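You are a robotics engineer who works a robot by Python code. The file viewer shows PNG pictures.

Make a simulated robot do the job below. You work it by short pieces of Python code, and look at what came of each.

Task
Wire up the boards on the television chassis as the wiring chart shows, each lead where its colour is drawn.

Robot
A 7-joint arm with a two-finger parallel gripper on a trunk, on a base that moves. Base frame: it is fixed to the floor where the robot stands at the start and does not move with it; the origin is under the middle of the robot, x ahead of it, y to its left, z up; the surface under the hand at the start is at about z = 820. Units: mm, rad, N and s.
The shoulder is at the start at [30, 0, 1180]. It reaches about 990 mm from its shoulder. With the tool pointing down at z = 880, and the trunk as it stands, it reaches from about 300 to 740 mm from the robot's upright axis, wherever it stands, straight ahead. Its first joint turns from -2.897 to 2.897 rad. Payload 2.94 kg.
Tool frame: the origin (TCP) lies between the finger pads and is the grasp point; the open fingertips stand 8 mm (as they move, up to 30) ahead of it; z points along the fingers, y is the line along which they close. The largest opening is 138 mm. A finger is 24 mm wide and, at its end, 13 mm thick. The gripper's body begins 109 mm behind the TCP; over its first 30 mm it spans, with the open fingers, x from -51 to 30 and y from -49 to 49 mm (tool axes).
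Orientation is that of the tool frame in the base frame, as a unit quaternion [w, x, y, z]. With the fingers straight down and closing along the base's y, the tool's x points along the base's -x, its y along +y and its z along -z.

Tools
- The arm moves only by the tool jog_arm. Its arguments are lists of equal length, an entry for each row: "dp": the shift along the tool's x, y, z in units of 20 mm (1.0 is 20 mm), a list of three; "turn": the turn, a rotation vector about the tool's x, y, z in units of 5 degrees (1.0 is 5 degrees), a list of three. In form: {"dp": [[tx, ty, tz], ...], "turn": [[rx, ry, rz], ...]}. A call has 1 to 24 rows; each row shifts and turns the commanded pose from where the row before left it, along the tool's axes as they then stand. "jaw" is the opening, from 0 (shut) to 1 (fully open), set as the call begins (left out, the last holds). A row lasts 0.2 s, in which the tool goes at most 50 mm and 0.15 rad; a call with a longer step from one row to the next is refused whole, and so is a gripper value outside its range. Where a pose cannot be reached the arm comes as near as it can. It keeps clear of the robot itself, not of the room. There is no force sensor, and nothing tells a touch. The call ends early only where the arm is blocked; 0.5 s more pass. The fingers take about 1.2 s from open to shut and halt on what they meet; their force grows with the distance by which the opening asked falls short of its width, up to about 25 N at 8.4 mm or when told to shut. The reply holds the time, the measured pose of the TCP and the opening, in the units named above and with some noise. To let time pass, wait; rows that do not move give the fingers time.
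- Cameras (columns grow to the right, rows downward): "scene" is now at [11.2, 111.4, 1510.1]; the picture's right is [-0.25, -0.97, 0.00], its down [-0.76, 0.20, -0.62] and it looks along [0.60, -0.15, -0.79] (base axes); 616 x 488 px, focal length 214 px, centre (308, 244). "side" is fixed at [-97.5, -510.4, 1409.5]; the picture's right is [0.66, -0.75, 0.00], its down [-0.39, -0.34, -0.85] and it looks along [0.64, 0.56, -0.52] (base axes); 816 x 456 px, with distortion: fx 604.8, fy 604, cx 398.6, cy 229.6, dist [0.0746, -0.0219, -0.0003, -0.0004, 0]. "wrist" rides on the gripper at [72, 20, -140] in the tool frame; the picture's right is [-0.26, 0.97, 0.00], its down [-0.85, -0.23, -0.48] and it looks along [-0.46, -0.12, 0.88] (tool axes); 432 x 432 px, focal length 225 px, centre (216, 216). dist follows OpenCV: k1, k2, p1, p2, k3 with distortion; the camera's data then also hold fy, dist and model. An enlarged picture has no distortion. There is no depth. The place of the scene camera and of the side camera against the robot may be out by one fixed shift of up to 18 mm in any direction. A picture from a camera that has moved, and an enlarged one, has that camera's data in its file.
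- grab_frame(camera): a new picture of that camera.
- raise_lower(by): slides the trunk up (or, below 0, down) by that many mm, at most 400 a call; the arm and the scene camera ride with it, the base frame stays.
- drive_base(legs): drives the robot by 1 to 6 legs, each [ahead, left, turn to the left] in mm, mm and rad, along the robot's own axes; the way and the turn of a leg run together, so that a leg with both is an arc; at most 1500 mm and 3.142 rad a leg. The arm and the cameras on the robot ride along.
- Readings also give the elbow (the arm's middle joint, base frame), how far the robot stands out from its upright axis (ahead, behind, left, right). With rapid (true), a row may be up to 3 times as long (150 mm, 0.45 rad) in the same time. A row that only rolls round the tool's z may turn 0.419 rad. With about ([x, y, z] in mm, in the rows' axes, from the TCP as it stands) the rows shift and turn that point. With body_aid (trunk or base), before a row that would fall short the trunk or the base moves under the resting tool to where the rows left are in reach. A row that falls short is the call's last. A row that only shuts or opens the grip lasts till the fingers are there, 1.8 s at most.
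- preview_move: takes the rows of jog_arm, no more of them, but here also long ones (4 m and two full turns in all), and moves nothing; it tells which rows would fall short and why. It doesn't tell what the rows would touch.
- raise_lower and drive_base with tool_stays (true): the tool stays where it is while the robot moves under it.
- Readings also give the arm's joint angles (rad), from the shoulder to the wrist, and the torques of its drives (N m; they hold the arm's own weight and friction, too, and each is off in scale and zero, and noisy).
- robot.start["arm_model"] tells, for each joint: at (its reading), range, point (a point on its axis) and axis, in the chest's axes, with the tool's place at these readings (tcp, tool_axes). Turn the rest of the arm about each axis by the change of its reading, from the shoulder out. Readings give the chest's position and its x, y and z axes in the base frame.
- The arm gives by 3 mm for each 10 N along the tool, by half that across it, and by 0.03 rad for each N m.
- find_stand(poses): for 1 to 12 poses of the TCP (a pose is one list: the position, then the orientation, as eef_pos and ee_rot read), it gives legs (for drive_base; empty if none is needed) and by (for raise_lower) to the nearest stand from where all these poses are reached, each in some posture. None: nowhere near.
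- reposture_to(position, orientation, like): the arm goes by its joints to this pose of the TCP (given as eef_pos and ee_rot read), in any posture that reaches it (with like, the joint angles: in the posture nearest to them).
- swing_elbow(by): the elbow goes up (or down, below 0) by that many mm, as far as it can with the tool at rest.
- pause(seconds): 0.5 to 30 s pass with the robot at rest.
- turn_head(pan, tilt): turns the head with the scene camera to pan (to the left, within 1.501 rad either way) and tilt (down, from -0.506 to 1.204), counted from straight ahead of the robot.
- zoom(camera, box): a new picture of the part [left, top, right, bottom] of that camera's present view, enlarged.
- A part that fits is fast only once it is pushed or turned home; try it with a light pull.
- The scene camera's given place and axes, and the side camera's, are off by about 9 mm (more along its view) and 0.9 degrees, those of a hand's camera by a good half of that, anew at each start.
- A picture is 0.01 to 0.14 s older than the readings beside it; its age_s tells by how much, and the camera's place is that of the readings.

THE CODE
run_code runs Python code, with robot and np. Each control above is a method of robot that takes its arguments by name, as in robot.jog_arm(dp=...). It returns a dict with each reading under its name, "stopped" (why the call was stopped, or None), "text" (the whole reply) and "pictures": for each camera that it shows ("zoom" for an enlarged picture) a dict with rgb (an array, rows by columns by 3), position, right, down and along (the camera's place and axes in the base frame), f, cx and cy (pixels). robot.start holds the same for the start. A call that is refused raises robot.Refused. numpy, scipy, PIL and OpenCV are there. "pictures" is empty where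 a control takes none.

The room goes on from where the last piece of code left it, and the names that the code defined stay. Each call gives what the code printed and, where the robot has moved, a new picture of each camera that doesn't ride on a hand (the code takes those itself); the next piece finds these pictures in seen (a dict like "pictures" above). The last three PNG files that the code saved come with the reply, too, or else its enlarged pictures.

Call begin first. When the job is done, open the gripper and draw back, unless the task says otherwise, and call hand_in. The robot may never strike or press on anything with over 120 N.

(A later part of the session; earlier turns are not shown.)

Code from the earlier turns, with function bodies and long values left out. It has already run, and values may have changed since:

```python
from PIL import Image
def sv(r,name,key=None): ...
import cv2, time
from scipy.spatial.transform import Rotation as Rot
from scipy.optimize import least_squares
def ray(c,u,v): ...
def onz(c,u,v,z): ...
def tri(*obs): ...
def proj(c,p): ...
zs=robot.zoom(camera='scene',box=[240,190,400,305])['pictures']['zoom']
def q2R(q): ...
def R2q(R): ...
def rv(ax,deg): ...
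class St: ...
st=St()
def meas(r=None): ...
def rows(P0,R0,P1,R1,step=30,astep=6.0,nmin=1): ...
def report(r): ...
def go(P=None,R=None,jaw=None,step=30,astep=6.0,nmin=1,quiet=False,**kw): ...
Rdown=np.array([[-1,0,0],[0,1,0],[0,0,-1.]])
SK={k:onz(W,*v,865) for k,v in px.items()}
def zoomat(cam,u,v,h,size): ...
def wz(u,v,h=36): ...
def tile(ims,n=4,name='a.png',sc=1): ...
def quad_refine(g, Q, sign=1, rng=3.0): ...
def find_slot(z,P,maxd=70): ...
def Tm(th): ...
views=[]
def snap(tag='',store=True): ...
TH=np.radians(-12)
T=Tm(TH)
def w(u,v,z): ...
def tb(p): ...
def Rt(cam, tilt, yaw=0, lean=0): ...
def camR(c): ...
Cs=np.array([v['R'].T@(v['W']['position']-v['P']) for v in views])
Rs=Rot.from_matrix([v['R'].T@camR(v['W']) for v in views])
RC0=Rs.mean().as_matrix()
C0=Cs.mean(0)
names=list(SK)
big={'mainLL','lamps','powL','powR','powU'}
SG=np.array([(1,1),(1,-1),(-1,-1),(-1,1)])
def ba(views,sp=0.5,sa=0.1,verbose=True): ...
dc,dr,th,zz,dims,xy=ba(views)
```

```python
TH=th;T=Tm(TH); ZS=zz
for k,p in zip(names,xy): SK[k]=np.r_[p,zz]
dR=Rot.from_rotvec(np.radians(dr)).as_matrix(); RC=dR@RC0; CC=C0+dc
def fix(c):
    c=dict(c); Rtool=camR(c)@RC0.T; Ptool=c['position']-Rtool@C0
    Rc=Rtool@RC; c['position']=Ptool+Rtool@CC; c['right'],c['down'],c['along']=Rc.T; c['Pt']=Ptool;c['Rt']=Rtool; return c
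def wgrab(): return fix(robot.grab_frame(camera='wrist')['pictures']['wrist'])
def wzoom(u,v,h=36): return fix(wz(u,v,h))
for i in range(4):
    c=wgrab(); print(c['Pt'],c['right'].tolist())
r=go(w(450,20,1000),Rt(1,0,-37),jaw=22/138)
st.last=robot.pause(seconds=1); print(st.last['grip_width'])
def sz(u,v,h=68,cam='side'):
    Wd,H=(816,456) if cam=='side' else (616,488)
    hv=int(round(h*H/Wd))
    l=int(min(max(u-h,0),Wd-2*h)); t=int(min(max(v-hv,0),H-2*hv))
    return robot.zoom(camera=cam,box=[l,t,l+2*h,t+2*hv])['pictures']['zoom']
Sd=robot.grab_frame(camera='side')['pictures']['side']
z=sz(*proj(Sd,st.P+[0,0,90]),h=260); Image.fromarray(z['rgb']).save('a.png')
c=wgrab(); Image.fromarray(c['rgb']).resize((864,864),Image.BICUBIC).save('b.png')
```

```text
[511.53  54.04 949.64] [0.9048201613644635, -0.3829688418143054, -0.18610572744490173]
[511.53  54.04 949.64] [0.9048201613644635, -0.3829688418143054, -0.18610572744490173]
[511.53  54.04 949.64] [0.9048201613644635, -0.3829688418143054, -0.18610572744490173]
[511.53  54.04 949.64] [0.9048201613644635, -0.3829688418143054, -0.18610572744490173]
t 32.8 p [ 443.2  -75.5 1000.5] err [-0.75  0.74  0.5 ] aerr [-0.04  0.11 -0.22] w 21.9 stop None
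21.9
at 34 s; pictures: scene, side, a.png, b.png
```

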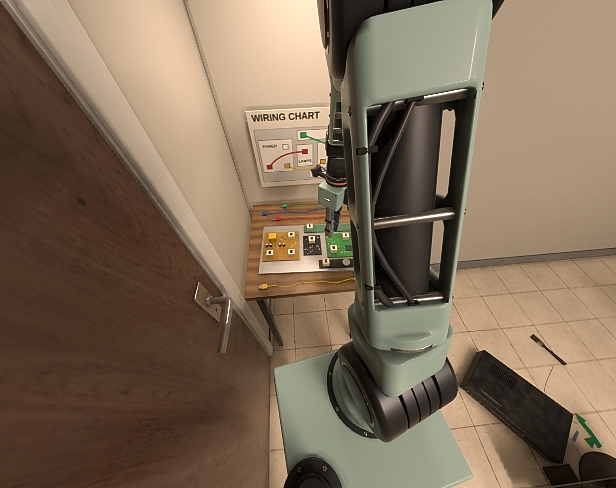

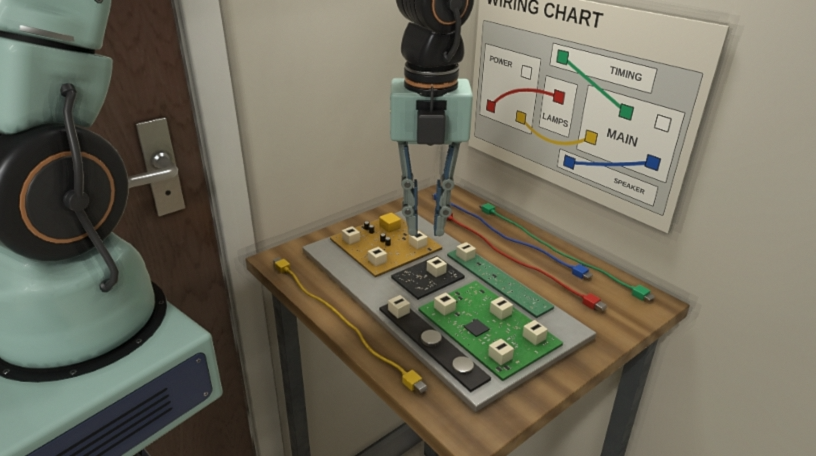

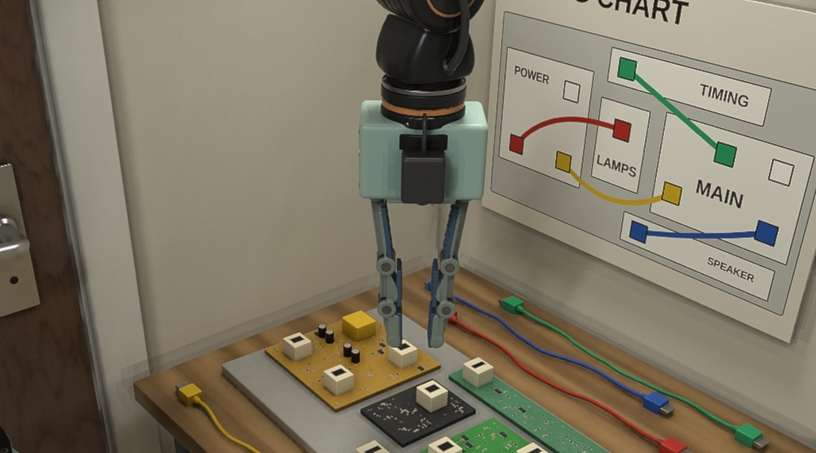

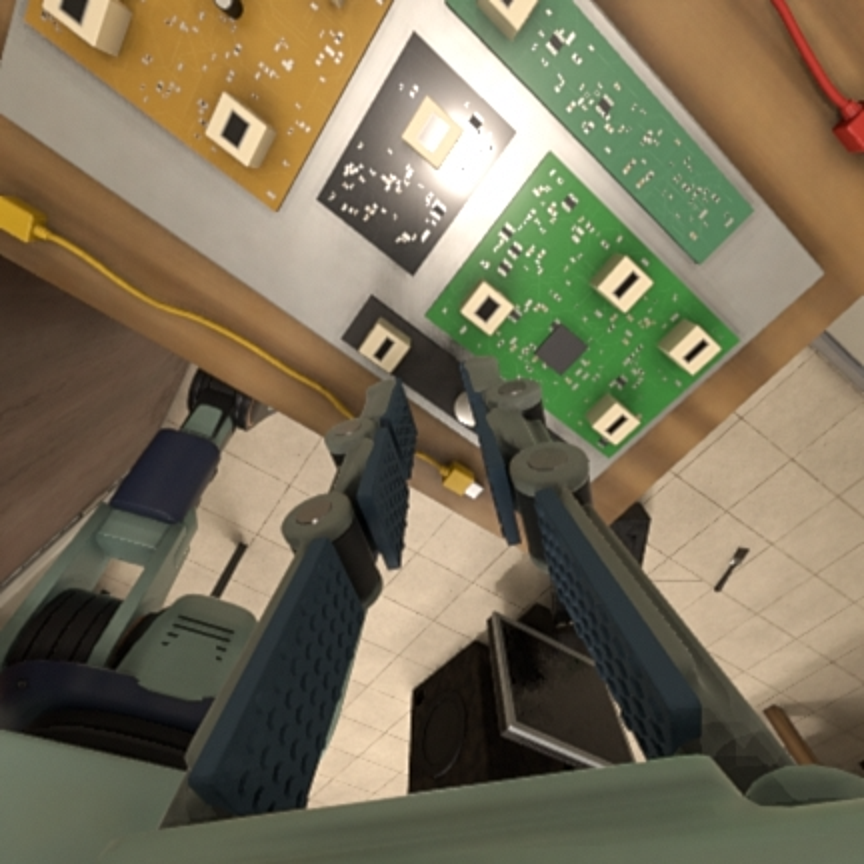

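```python
for i in range(6):
    r=robot.pause(seconds=0.5); c=wgrab(); print(r['eef_pos'],c['Pt'],r['joint angles'],np.degrees(Rot.from_matrix(c['Rt']@st.R.T).as_rotvec()))
go(w(400,-150,1080),Rt(1,0,-37+90))
def corners(k):
    d=dims[:2] if k in big else dims[2:]
    return SK[k]+np.c_[SG*d/2,np.zeros(4)]@T.T
def calib_fixed(cam,h):
    C=robot.grab_frame(camera=cam)['pictures'][cam]; O=[];X=[]
    for k,P in SK.items():
        z=sz(*proj(C,P+[0,0,10]),h=h,cam=cam); Q=find_slot(z,P+[0,0,10],maxd=90 if cam=='side' else 30)
        if Q is None: print('miss',k); continue
        Xq=np.array([T.T@(onz(z,*q,P[2])) for q in Q]); Xq-=Xq.mean(0)
        idx=[int(np.argmax(Xq[:,0]*a/np.abs(Xq[:,0]).mean()+Xq[:,1]*b/np.abs(Xq[:,1]).mean())) for a,b in SG]
        O.append((Q[idx]-[z['cx'],z['cy']])/z['f']); X.append(corners(k))
    O=np.concatenate(O);X=np.concatenate(X);R0=camR(C)
    def res(x):
        q=(X-C['position']-x[:3])@(R0@Rot.from_rotvec(np.radians(x[3:])).as_matrix())
        return ((q[:,:2]/q[:,2:]-O)*z['f']).ravel()
    s=least_squares(res,np.zeros(6),loss='soft_l1'); print(cam,s.x,np.abs(s.fun).reshape(-1,8).max(1),np.sqrt(np.diag(np.linalg.inv(s.jac.T@s.jac)))*0.4)
    return s.x
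xs=calib_fixed('side',68)
```

```text
[443.4, -75.2, 1000.2] [443.51 -76.21 999.64] [-0.159, 0.382, -0.396, 2.033, 0.208, 0.766, 2.072] [-0.01  0.1  -0.1 ]
[443.4, -75.2, 1000.2] [443.52 -76.22 999.64] [-0.159, 0.382, -0.396, 2.033, 0.208, 0.766, 2.072] [-0.01  0.1  -0.1 ]
[443.4, -75.2, 1000.2] [443.52 -76.22 999.64] [-0.159, 0.382, -0.396, 2.033, 0.208, 0.766, 2.072] [-0.01  0.1  -0.1 ]
[443.4, -75.2, 1000.2] [443.52 -76.22 999.64] [-0.159, 0.382, -0.396, 2.033, 0.208, 0.766, 2.072] [-0.01  0.1  -0.1 ]
[443.4, -75.2, 1000.2] [443.52 -76.22 999.64] [-0.159, 0.382, -0.396, 2.033, 0.208, 0.766, 2.072] [-0.01  0.1  -0.1 ]
[443.4, -75.2, 1000.2] [443.52 -76.22 999.64] [-0.159, 0.382, -0.396, 2.033, 0.208, 0.766, 2.072] [-0.01  0.1  -0.1 ]
t 40.2 p [ 359.8 -230.7 1080.3] err [0.89 1.   0.3 ] aerr [ 0.06 -0.15  0.  ] w 21.9 stop None
miss mainLL
miss mainUL
miss mainLR
miss timing
miss lamps
side [-8.39  0.93 -3.57 -0.26 -0.11 -0.37] [0.71 0.79 0.43 0.17 0.21] [0.52 0.36 0.51 0.03 0.03 0.02]
at 40 s; pictures: scene, side, 196_zoom.png, 197_zoom.png, 198_zoom.png
```

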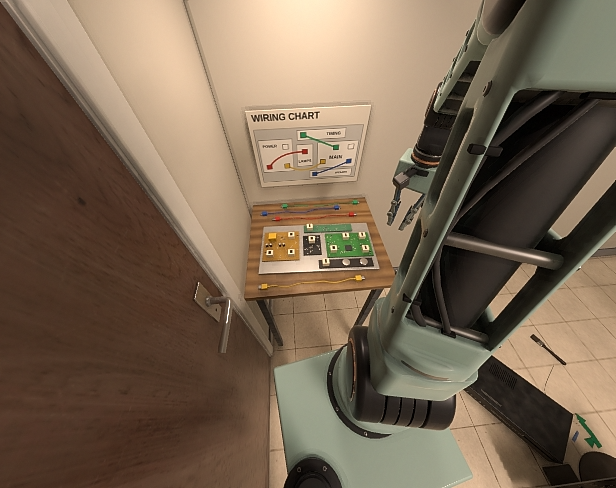

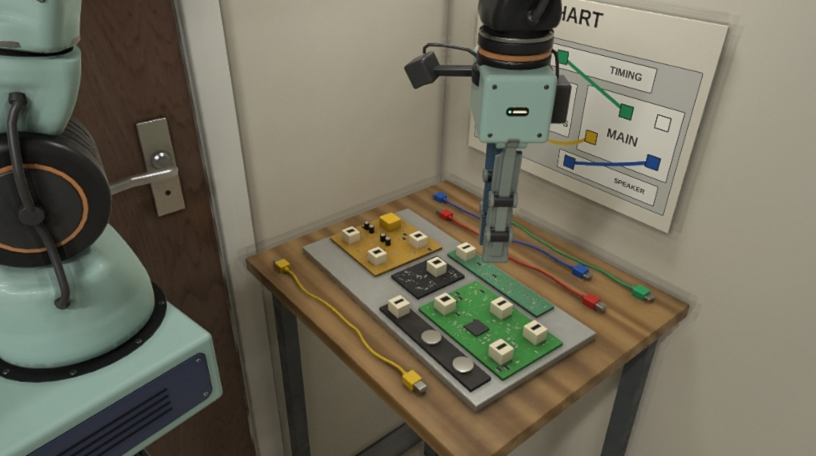

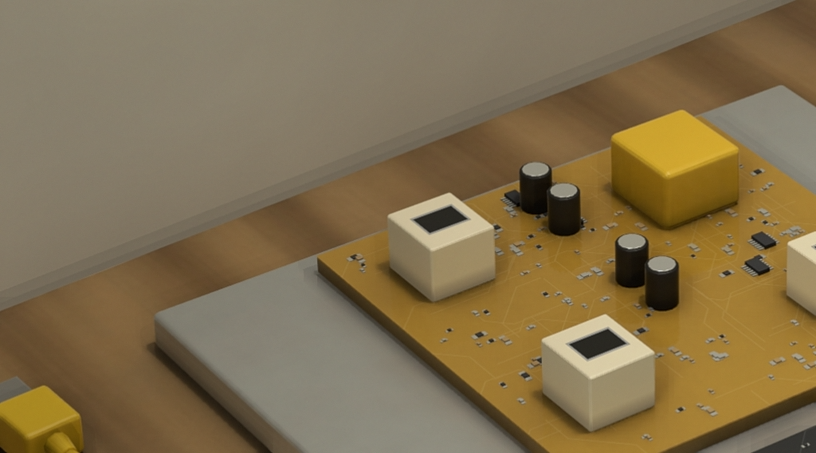

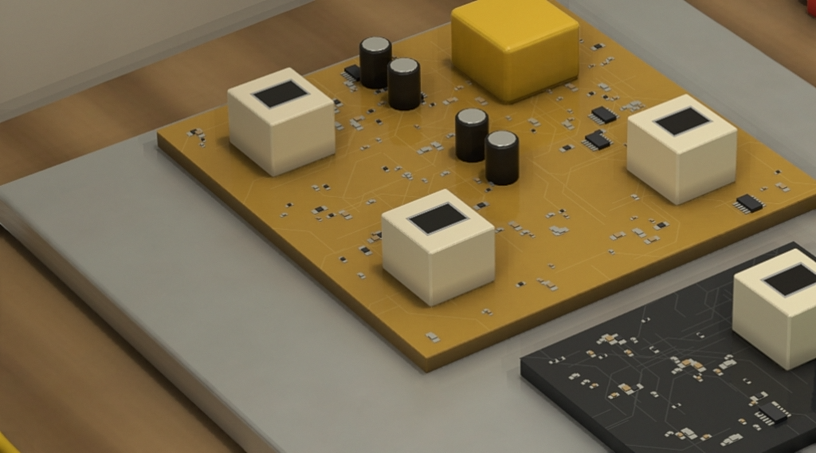

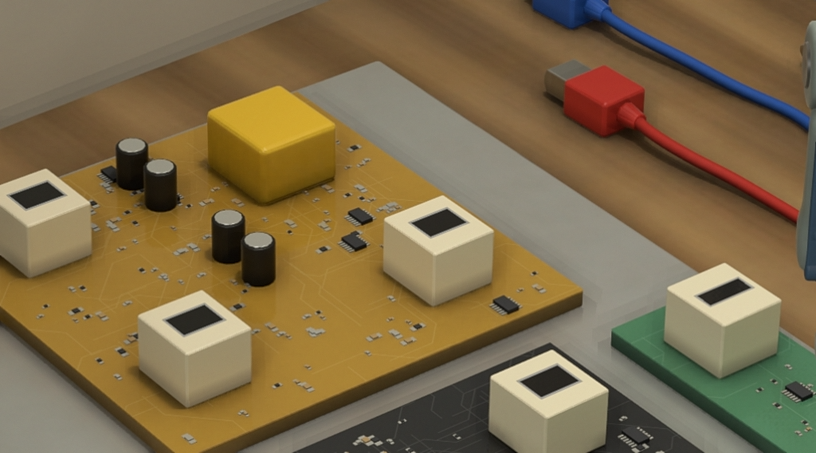

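```python
from PIL import ImageDraw
def sfix(c,x=None):
    x=xs if x is None else x
    c=dict(c); R=camR(c)@Rot.from_rotvec(np.radians(x[3:])).as_matrix(); c['position']=c['position']+x[:3]; c['right'],c['down'],c['along']=R.T; return c
SD=sfix(robot.grab_frame(camera='side')['pictures']['side'])
def szp(P,h=68): 
    q=(np.asarray(P)-SD['position']); x=q@SD['right']/(q@SD['along']); y=q@SD['down']/(q@SD['along']); r2=x*x+y*y; k=1+0.0746*r2-0.0219*r2*r2
    return sfix(sz(SD['cx']+SD['f']*x*k,SD['cy']+SD['fy']*y*k,h))
def draw(c,segs,sc=1,txt=()):
    im=Image.fromarray(c['rgb']); 
    if sc!=1: im=im.resize((int(im.width*sc),int(im.height*sc)),Image.BICUBIC)
    d=ImageDraw.Draw(im)
    for a,b,col in segs:
        if min((a-c['position'])@c['along'],(b-c['position'])@c['along'])<5: continue
        pa,pb=proj(c,a)*sc-0.5,proj(c,b)*sc-0.5; d.line([tuple(pa),tuple(pb)],fill=col,width=1)
    for a,s in txt: d.text(tuple(proj(c,a)*sc),s,fill='yellow')
    return np.array(im)
def boxsegs(P,R,lo,hi,col='red'):
    import itertools
    cs=list(itertools.product(*zip(lo,hi))); out=[]
    for a in cs:
        for b in cs:
            if a<b and sum(x!=y for x,y in zip(a,b))==1: out.append((P+R@np.array(a),P+R@np.array(b),col))
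    return out
c=wgrab(); P,R=c['Pt'],c['Rt']
z=szp(P+R@[0,0,-100],h=250)
segs=[(P+R@[x,0,-300],P+R@[x,0,40],'red' if x==0 else 'cyan') for x in range(-60,121,20)]+[(P+R@[-60,0,zz_],P+R@[120,0,zz_],'red' if zz_==0 else 'cyan') for zz_ in range(-300,41,20)]
Image.fromarray(draw(z,segs,1.5)).save('a.png')
z=szp(P+R@[0,0,5],h=68)
segs=boxsegs(P,R,[-12,11,0],[12,24,30])+boxsegs(P,R,[-12,-24,0],[12,-11,30])
Image.fromarray(draw(z,segs,1.5)).save('b.png'); zside=z
zw=wzoom(*proj(c,P+R@[0,0,15]),h=54)
Image.fromarray(draw(zw,segs,2)).save('c.png')
```

```text
at 40 s; pictures: a.png, b.png, c.png
```

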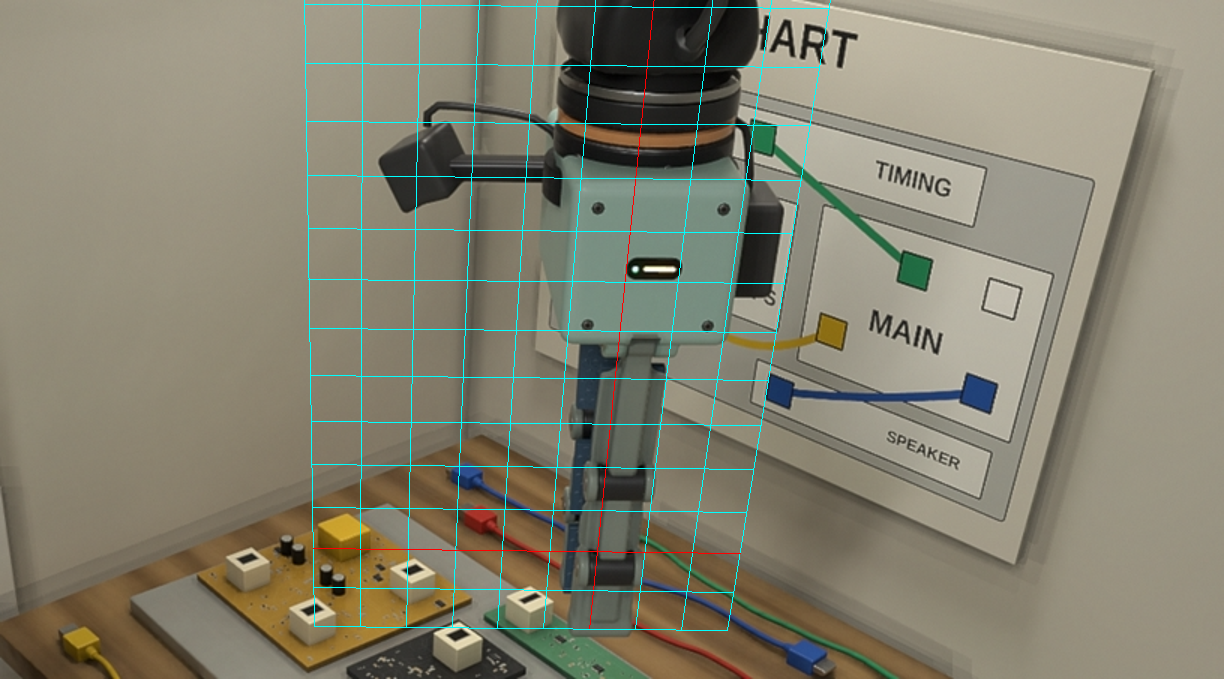

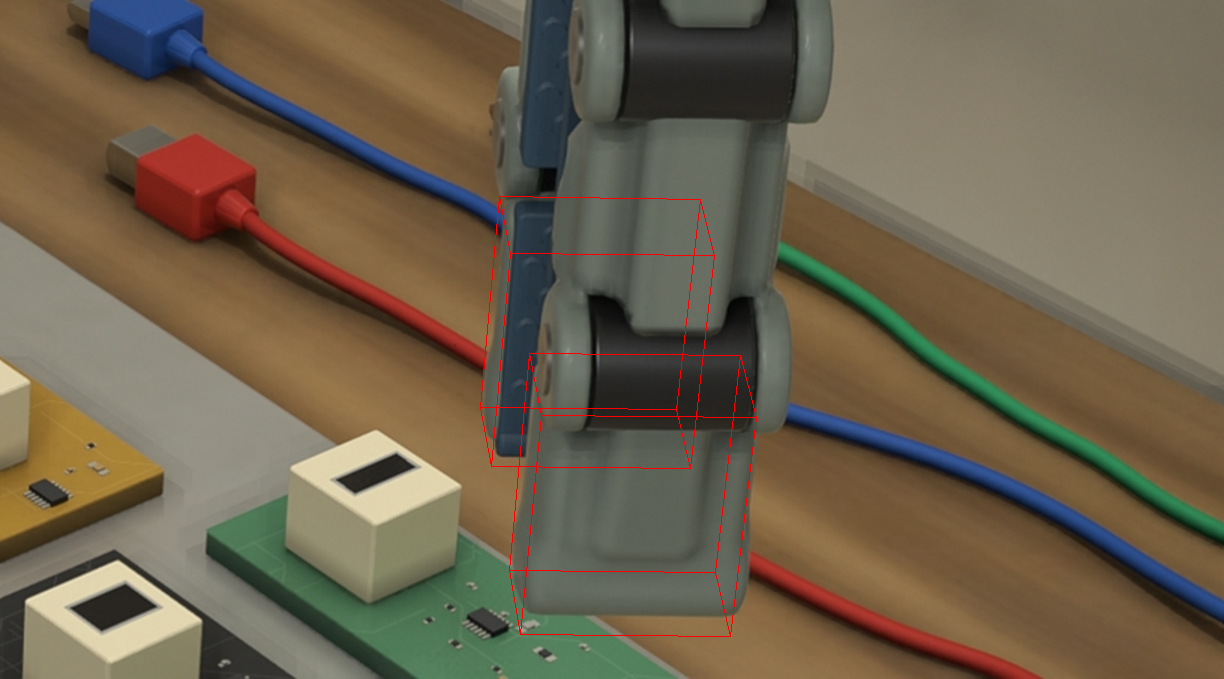

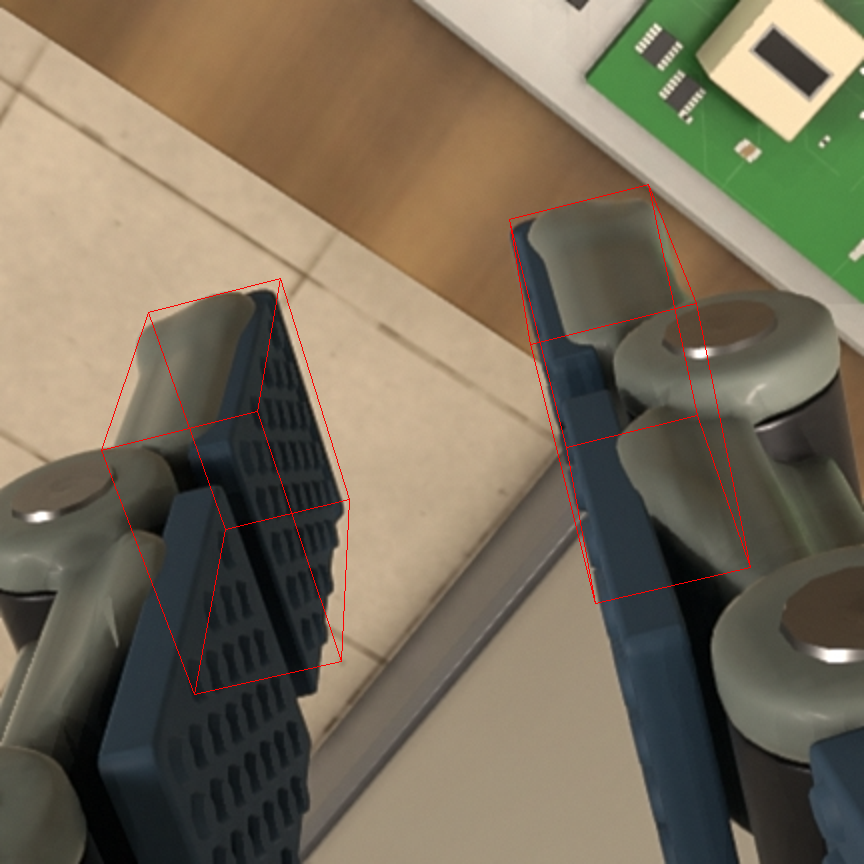

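```python
PL={}
for n,a in dict(yL=(94,395),yR=(456,362),rL=(144,133),rR=(429,116),bL=(94,114),bR=(372,90),gL=(172,85),gR=(444,70)).items():
    PL[n]=onz(zs,*a,835)
pv={k:[] for k in PL}
def lookplugs(keys,h=36):
    c=wgrab(); ims=[]
    for k in keys:
        u,v=proj(c,PL[k])
        if 5<u<427 and 5<v<427:
            z=wzoom(u,v,h); pv[k].append(z); ims.append(z['rgb'])
    return ims
go(w(400,-60,960),Rt(1,0),jaw=100/138); ims=lookplugs(['yR'])
go(w(390,-130,930),Rt(1,0)); ims+=lookplugs(['yR'])
go(w(400,170,950),Rt(1,20)); ims+=lookplugs(['yL'])
go(w(390,200,920),Rt(1,40)); ims+=lookplugs(['yL'])
for k in ('yR','yL'):
    z=szp(PL[k]); pv[k].append(z); ims.append(z['rgb'][:432,192:624])
tile(ims,3)
```

```text
t 42.5 p [ 377.2 -143.1  961.1] err [-0.86  0.66  1.1 ] aerr [-0.23  0.11 -0.05] w 100.3 stop None
t 43.5 p [ 352.7 -209.4  930.3] err [-0.69  0.63  0.3 ] aerr [-0.09 -0.07  0.04] w 100.3 stop None
t 46.2 p [427.7  82.6 950.2] err [0.68 1.63 0.2 ] aerr [-0.29  0.4  -0.1 ] w 100.3 stop None
t 47.4 p [423.  113.7 920.2] err [-0.63  1.29  0.2 ] aerr [-0.01 -0.    0.2 ] w 100.3 stop None
at 47 s; pictures: scene, side, a.png
```

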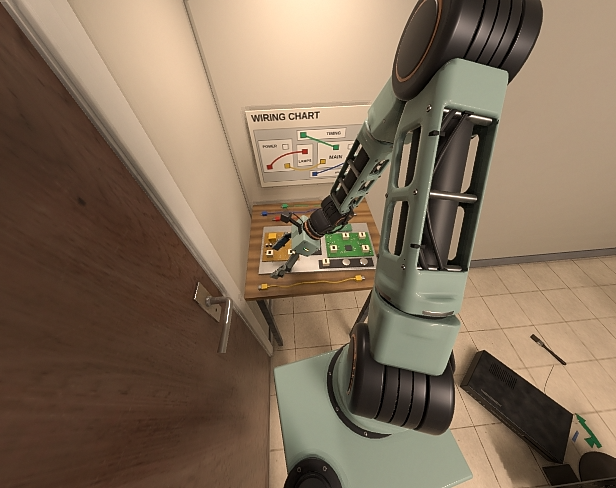

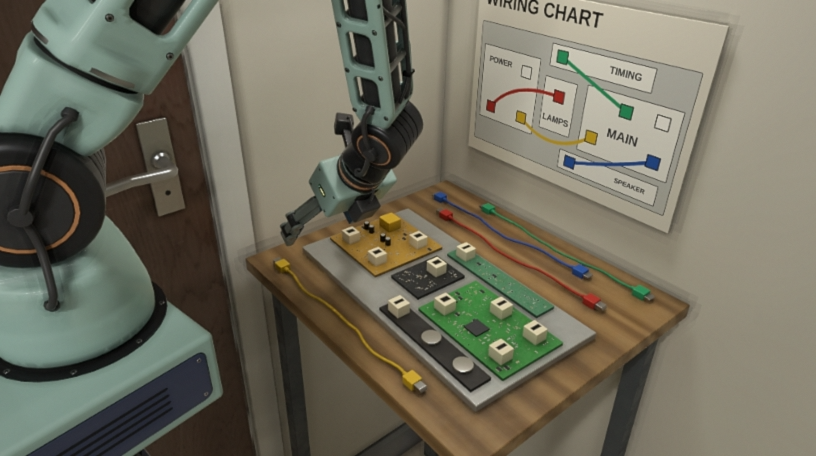

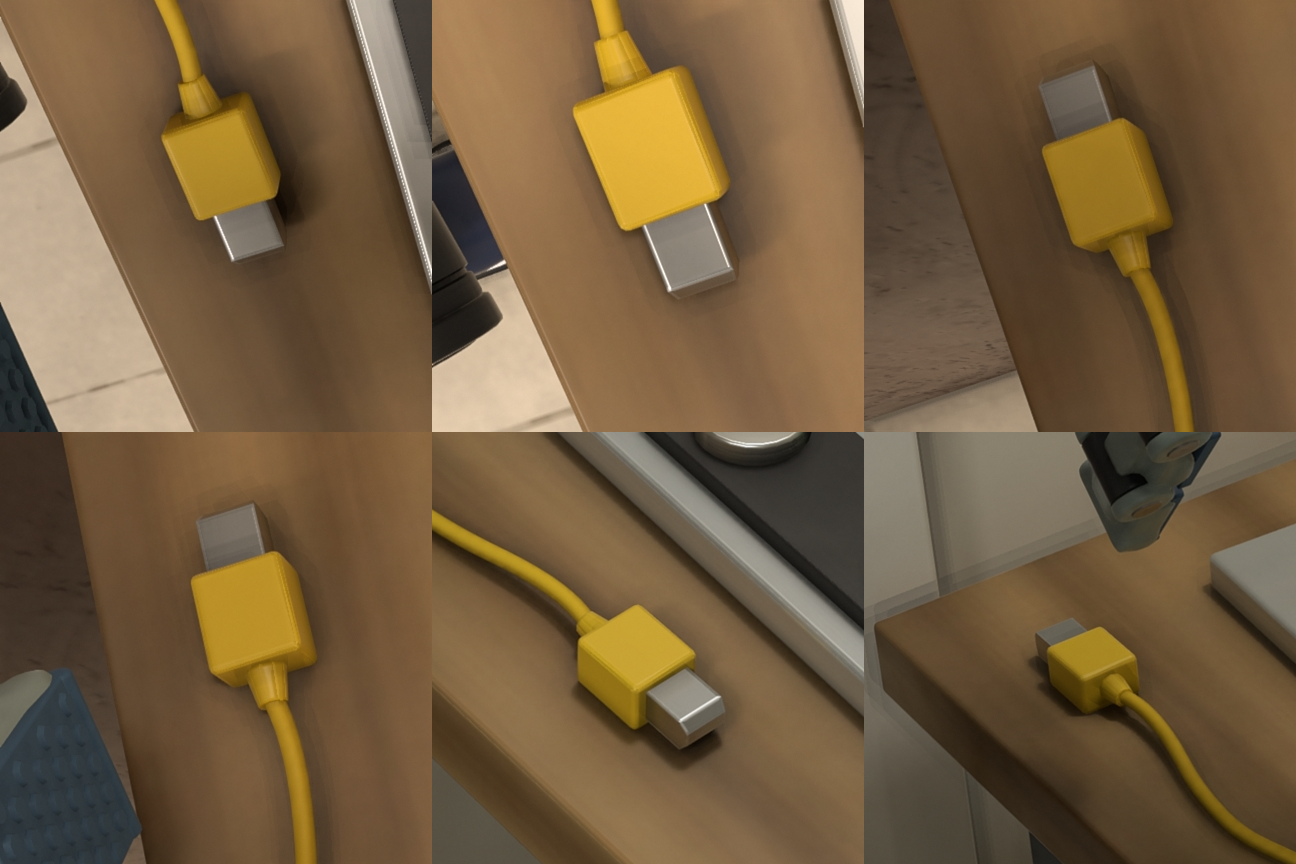

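```python
import itertools
from scipy.spatial import ConvexHull
def cmask(rgb,col):
    f=cv2.GaussianBlur(rgb.astype(np.float32),(0,0),0.7); R_,G_,B_=f[...,0],f[...,1],f[...,2]; s=R_+G_+B_+10
    if col=='y': return ((G_-B_)/s>0.2)&(R_>G_)
    if col=='r': return (R_-G_)/s>0.3
    if col=='b': return ((B_-R_)/s>0.17)&((B_-G_)/s>0.14)
    if col=='g': return ((G_-R_)/s>0.14)&(G_>B_)
def contour_pts(z,col):
    m=cmask(z['rgb'],col)
    a=np.argwhere(m[:,1:]!=m[:,:-1]); b=np.argwhere(m[1:]!=m[:-1])
    return np.r_[np.c_[a[:,1]+1.0,a[:,0]+.5],np.c_[b[:,1]+.5,b[:,0]+1.0]]
S8=np.array(list(itertools.product((-1,1),repeat=3)))
def sil_dist(z,pts,P,R,h,r):
    X=P+(S8*(np.array(h)-r))@R.T; q=proj(z,X); H=ConvexHull(q); V=q[H.vertices]
    A=V; B=np.roll(V,-1,0); AB=B-A
    t=np.clip(((pts[:,None]-A[None])*AB[None]).sum(2)/(AB**2).sum(1),0,1)
    d=np.linalg.norm(pts[:,None]-A[None]-t[...,None]*AB[None],axis=2).min(1)
    ins=(pts@H.equations[:,:2].T+H.equations[:,2]).max(1)<0
    s=z['f']/((P-z['position'])@z['along'])
    return np.where(ins,-d,d)/s-r   # mm
def Rplug(d,yaw=0): # lying flat, tip toward d*v
    Z=np.array([0,d,0.]);X=np.array([1.,0,0]); return T@rv([0,0,1],yaw)@np.stack([X,np.cross(Z,X),Z],1)
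def fit_flat(zs_,col,d,P0,h0,freeh=False,z0=None,r=1.5,yaw0=0):
    x=np.r_[P0,yaw0,h0]; C=[contour_pts(z,col) for z in zs_]
    for gate,fs in((8,2),(4,1),(2,.5),(1,.25),(.7,.2)):
        Pts=[c[np.abs(sil_dist(z,c,x[:3],Rplug(d,x[3]),x[4:],r))<gate][::2] for z,c in zip(zs_,C)]
        def res(y):
            o=[sil_dist(z,c,y[:3],Rplug(d,y[3]),y[4:],r) for z,c in zip(zs_,Pts) if len(c)]
            return np.concatenate(o+[(y[4:]-h0)*(0.02 if freeh and gate<5 else 100),[0 if z0 is None else (y[2]-z0)*100]])
        s=least_squares(res,x,loss='cauchy',f_scale=fs); x=s.x
    print('fit',tb(x[:3]),'yaw',x[3].round(1),'h',x[4:],'mad',np.median(np.abs(s.fun)).round(2),[len(p) for p in Pts])
    return x
p0=tri((pv['yR'][0],221,155),(pv['yR'][1],218,148),(pv['yR'][2],637-432+192,666-432))[0]; print(tb(p0))
xR=fit_flat(pv['yR'],'y',-1,p0,[10,7.5,11],True)
p0=tri((pv['yL'][0],1106-864,184),(pv['yL'][1],252,618-432),(pv['yL'][2],1093-864+192,668-432))[0]; print(tb(p0))
xL=fit_flat(pv['yL'],'y',1,p0,[10,7.5,11],True)
ims=[]
for k,x,d in(('yR',xR,-1),('yL',xL,1)):
    for z in pv[k]:
        R=Rplug(d,x[3]);h=x[4:]
        im=draw(z,boxsegs(x[:3],R,-h,h,'red')+boxsegs(x[:3],R,[-6,-4,h[2]],[6,4,h[2]+14],'cyan'))
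        ims.append(im if im.shape[1]==432 else im[:432,192:624])
tile(ims,3,sc=1.3)
```

```text
[356.43 -74.01 825.89]
fit [356.6  -74.08 825.56] yaw 3.4 h [8.85 7.13 9.94] mad 0.19 [229, 294, 187]
[338.34 255.73 827.12]
fit [338.87 255.73 825.38] yaw 3.7 h [ 9.17  6.81 10.02] mad 0.08 [95, 255, 165]
at 47 s; pictures: a.png
```

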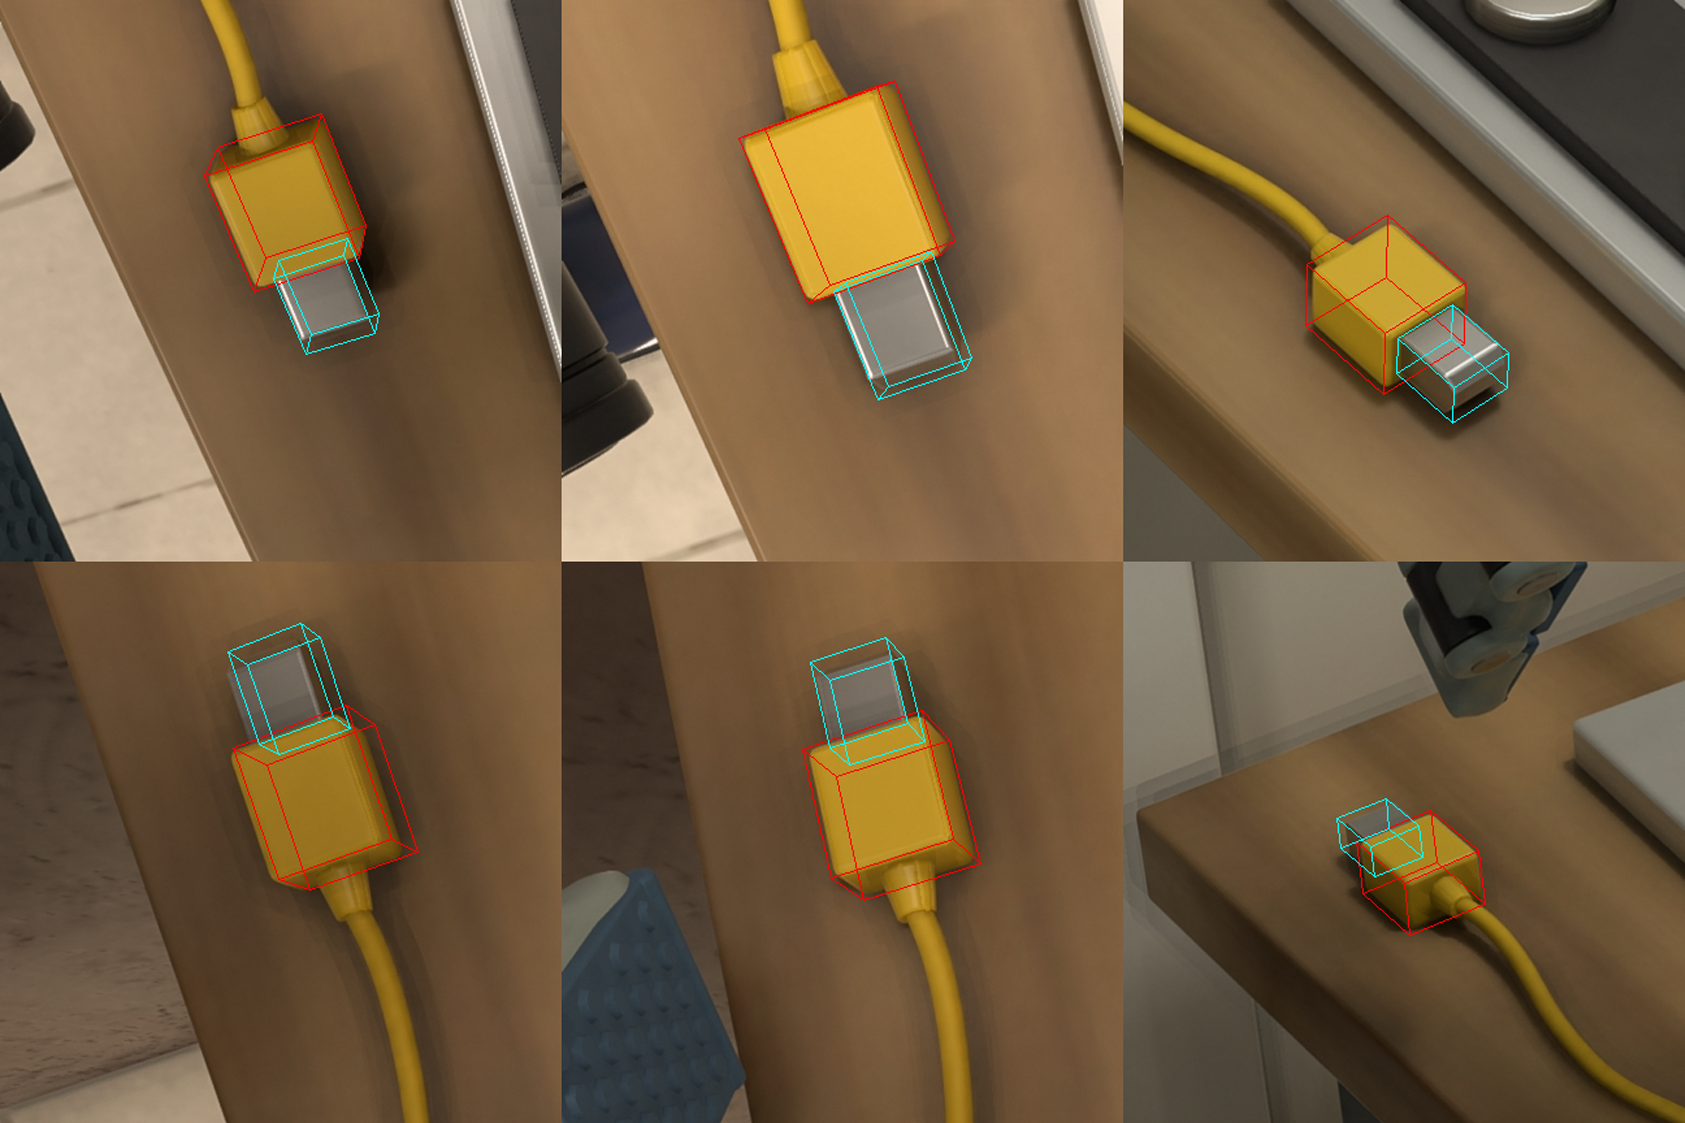

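```python
ZT=818.5
go(w(500,100,1000),Rt(1,0))
go(w(560,120,1000),Rt(1,0,60))
A=wgrab(); ims=lookplugs(['rL','bL','gL','rR','bR','gR'])
go(w(560,-60,1000),Rt(1,0,90))
B=wgrab(); ims+=lookplugs(['rL','bL','gL','rR','bR','gR'])
go(w(450,-160,1080),Rt(1,0,90))
Cc=wgrab()
tile([A['rgb'],B['rgb'],Cc['rgb']],3,sc=1.5)
tile(ims,4,'b.png')
Sd=sfix(robot.grab_frame(camera='side')['pictures']['side']); Image.fromarray(Sd['rgb']).resize((1632,912),Image.BICUBIC).save('c.png')
```

```text
t 49.2 p [509.6  -9.1 999.4] err [-0.23 -0.39 -0.6 ] aerr [-0.05  0.25 -0.3 ] w 100.3 stop None
t 51.5 p [572.8  -2.3 998.9] err [ 0.09 -0.36 -1.1 ] aerr [-0.13  0.3   0.2 ] w 100.3 stop None
t 53.2 p [ 534.1 -177.4  999.7] err [-0.3   0.42 -0.3 ] aerr [ 0.23 -0.02 -0.23] w 100.3 stop None
t 54.8 p [ 406.  -251.7 1079.3] err [ 0.37  0.41 -0.7 ] aerr [ 0.11 -0.01 -0.23] w 100.3 stop None
at 55 s; pictures: scene, side, a.png, b.png, c.png
```

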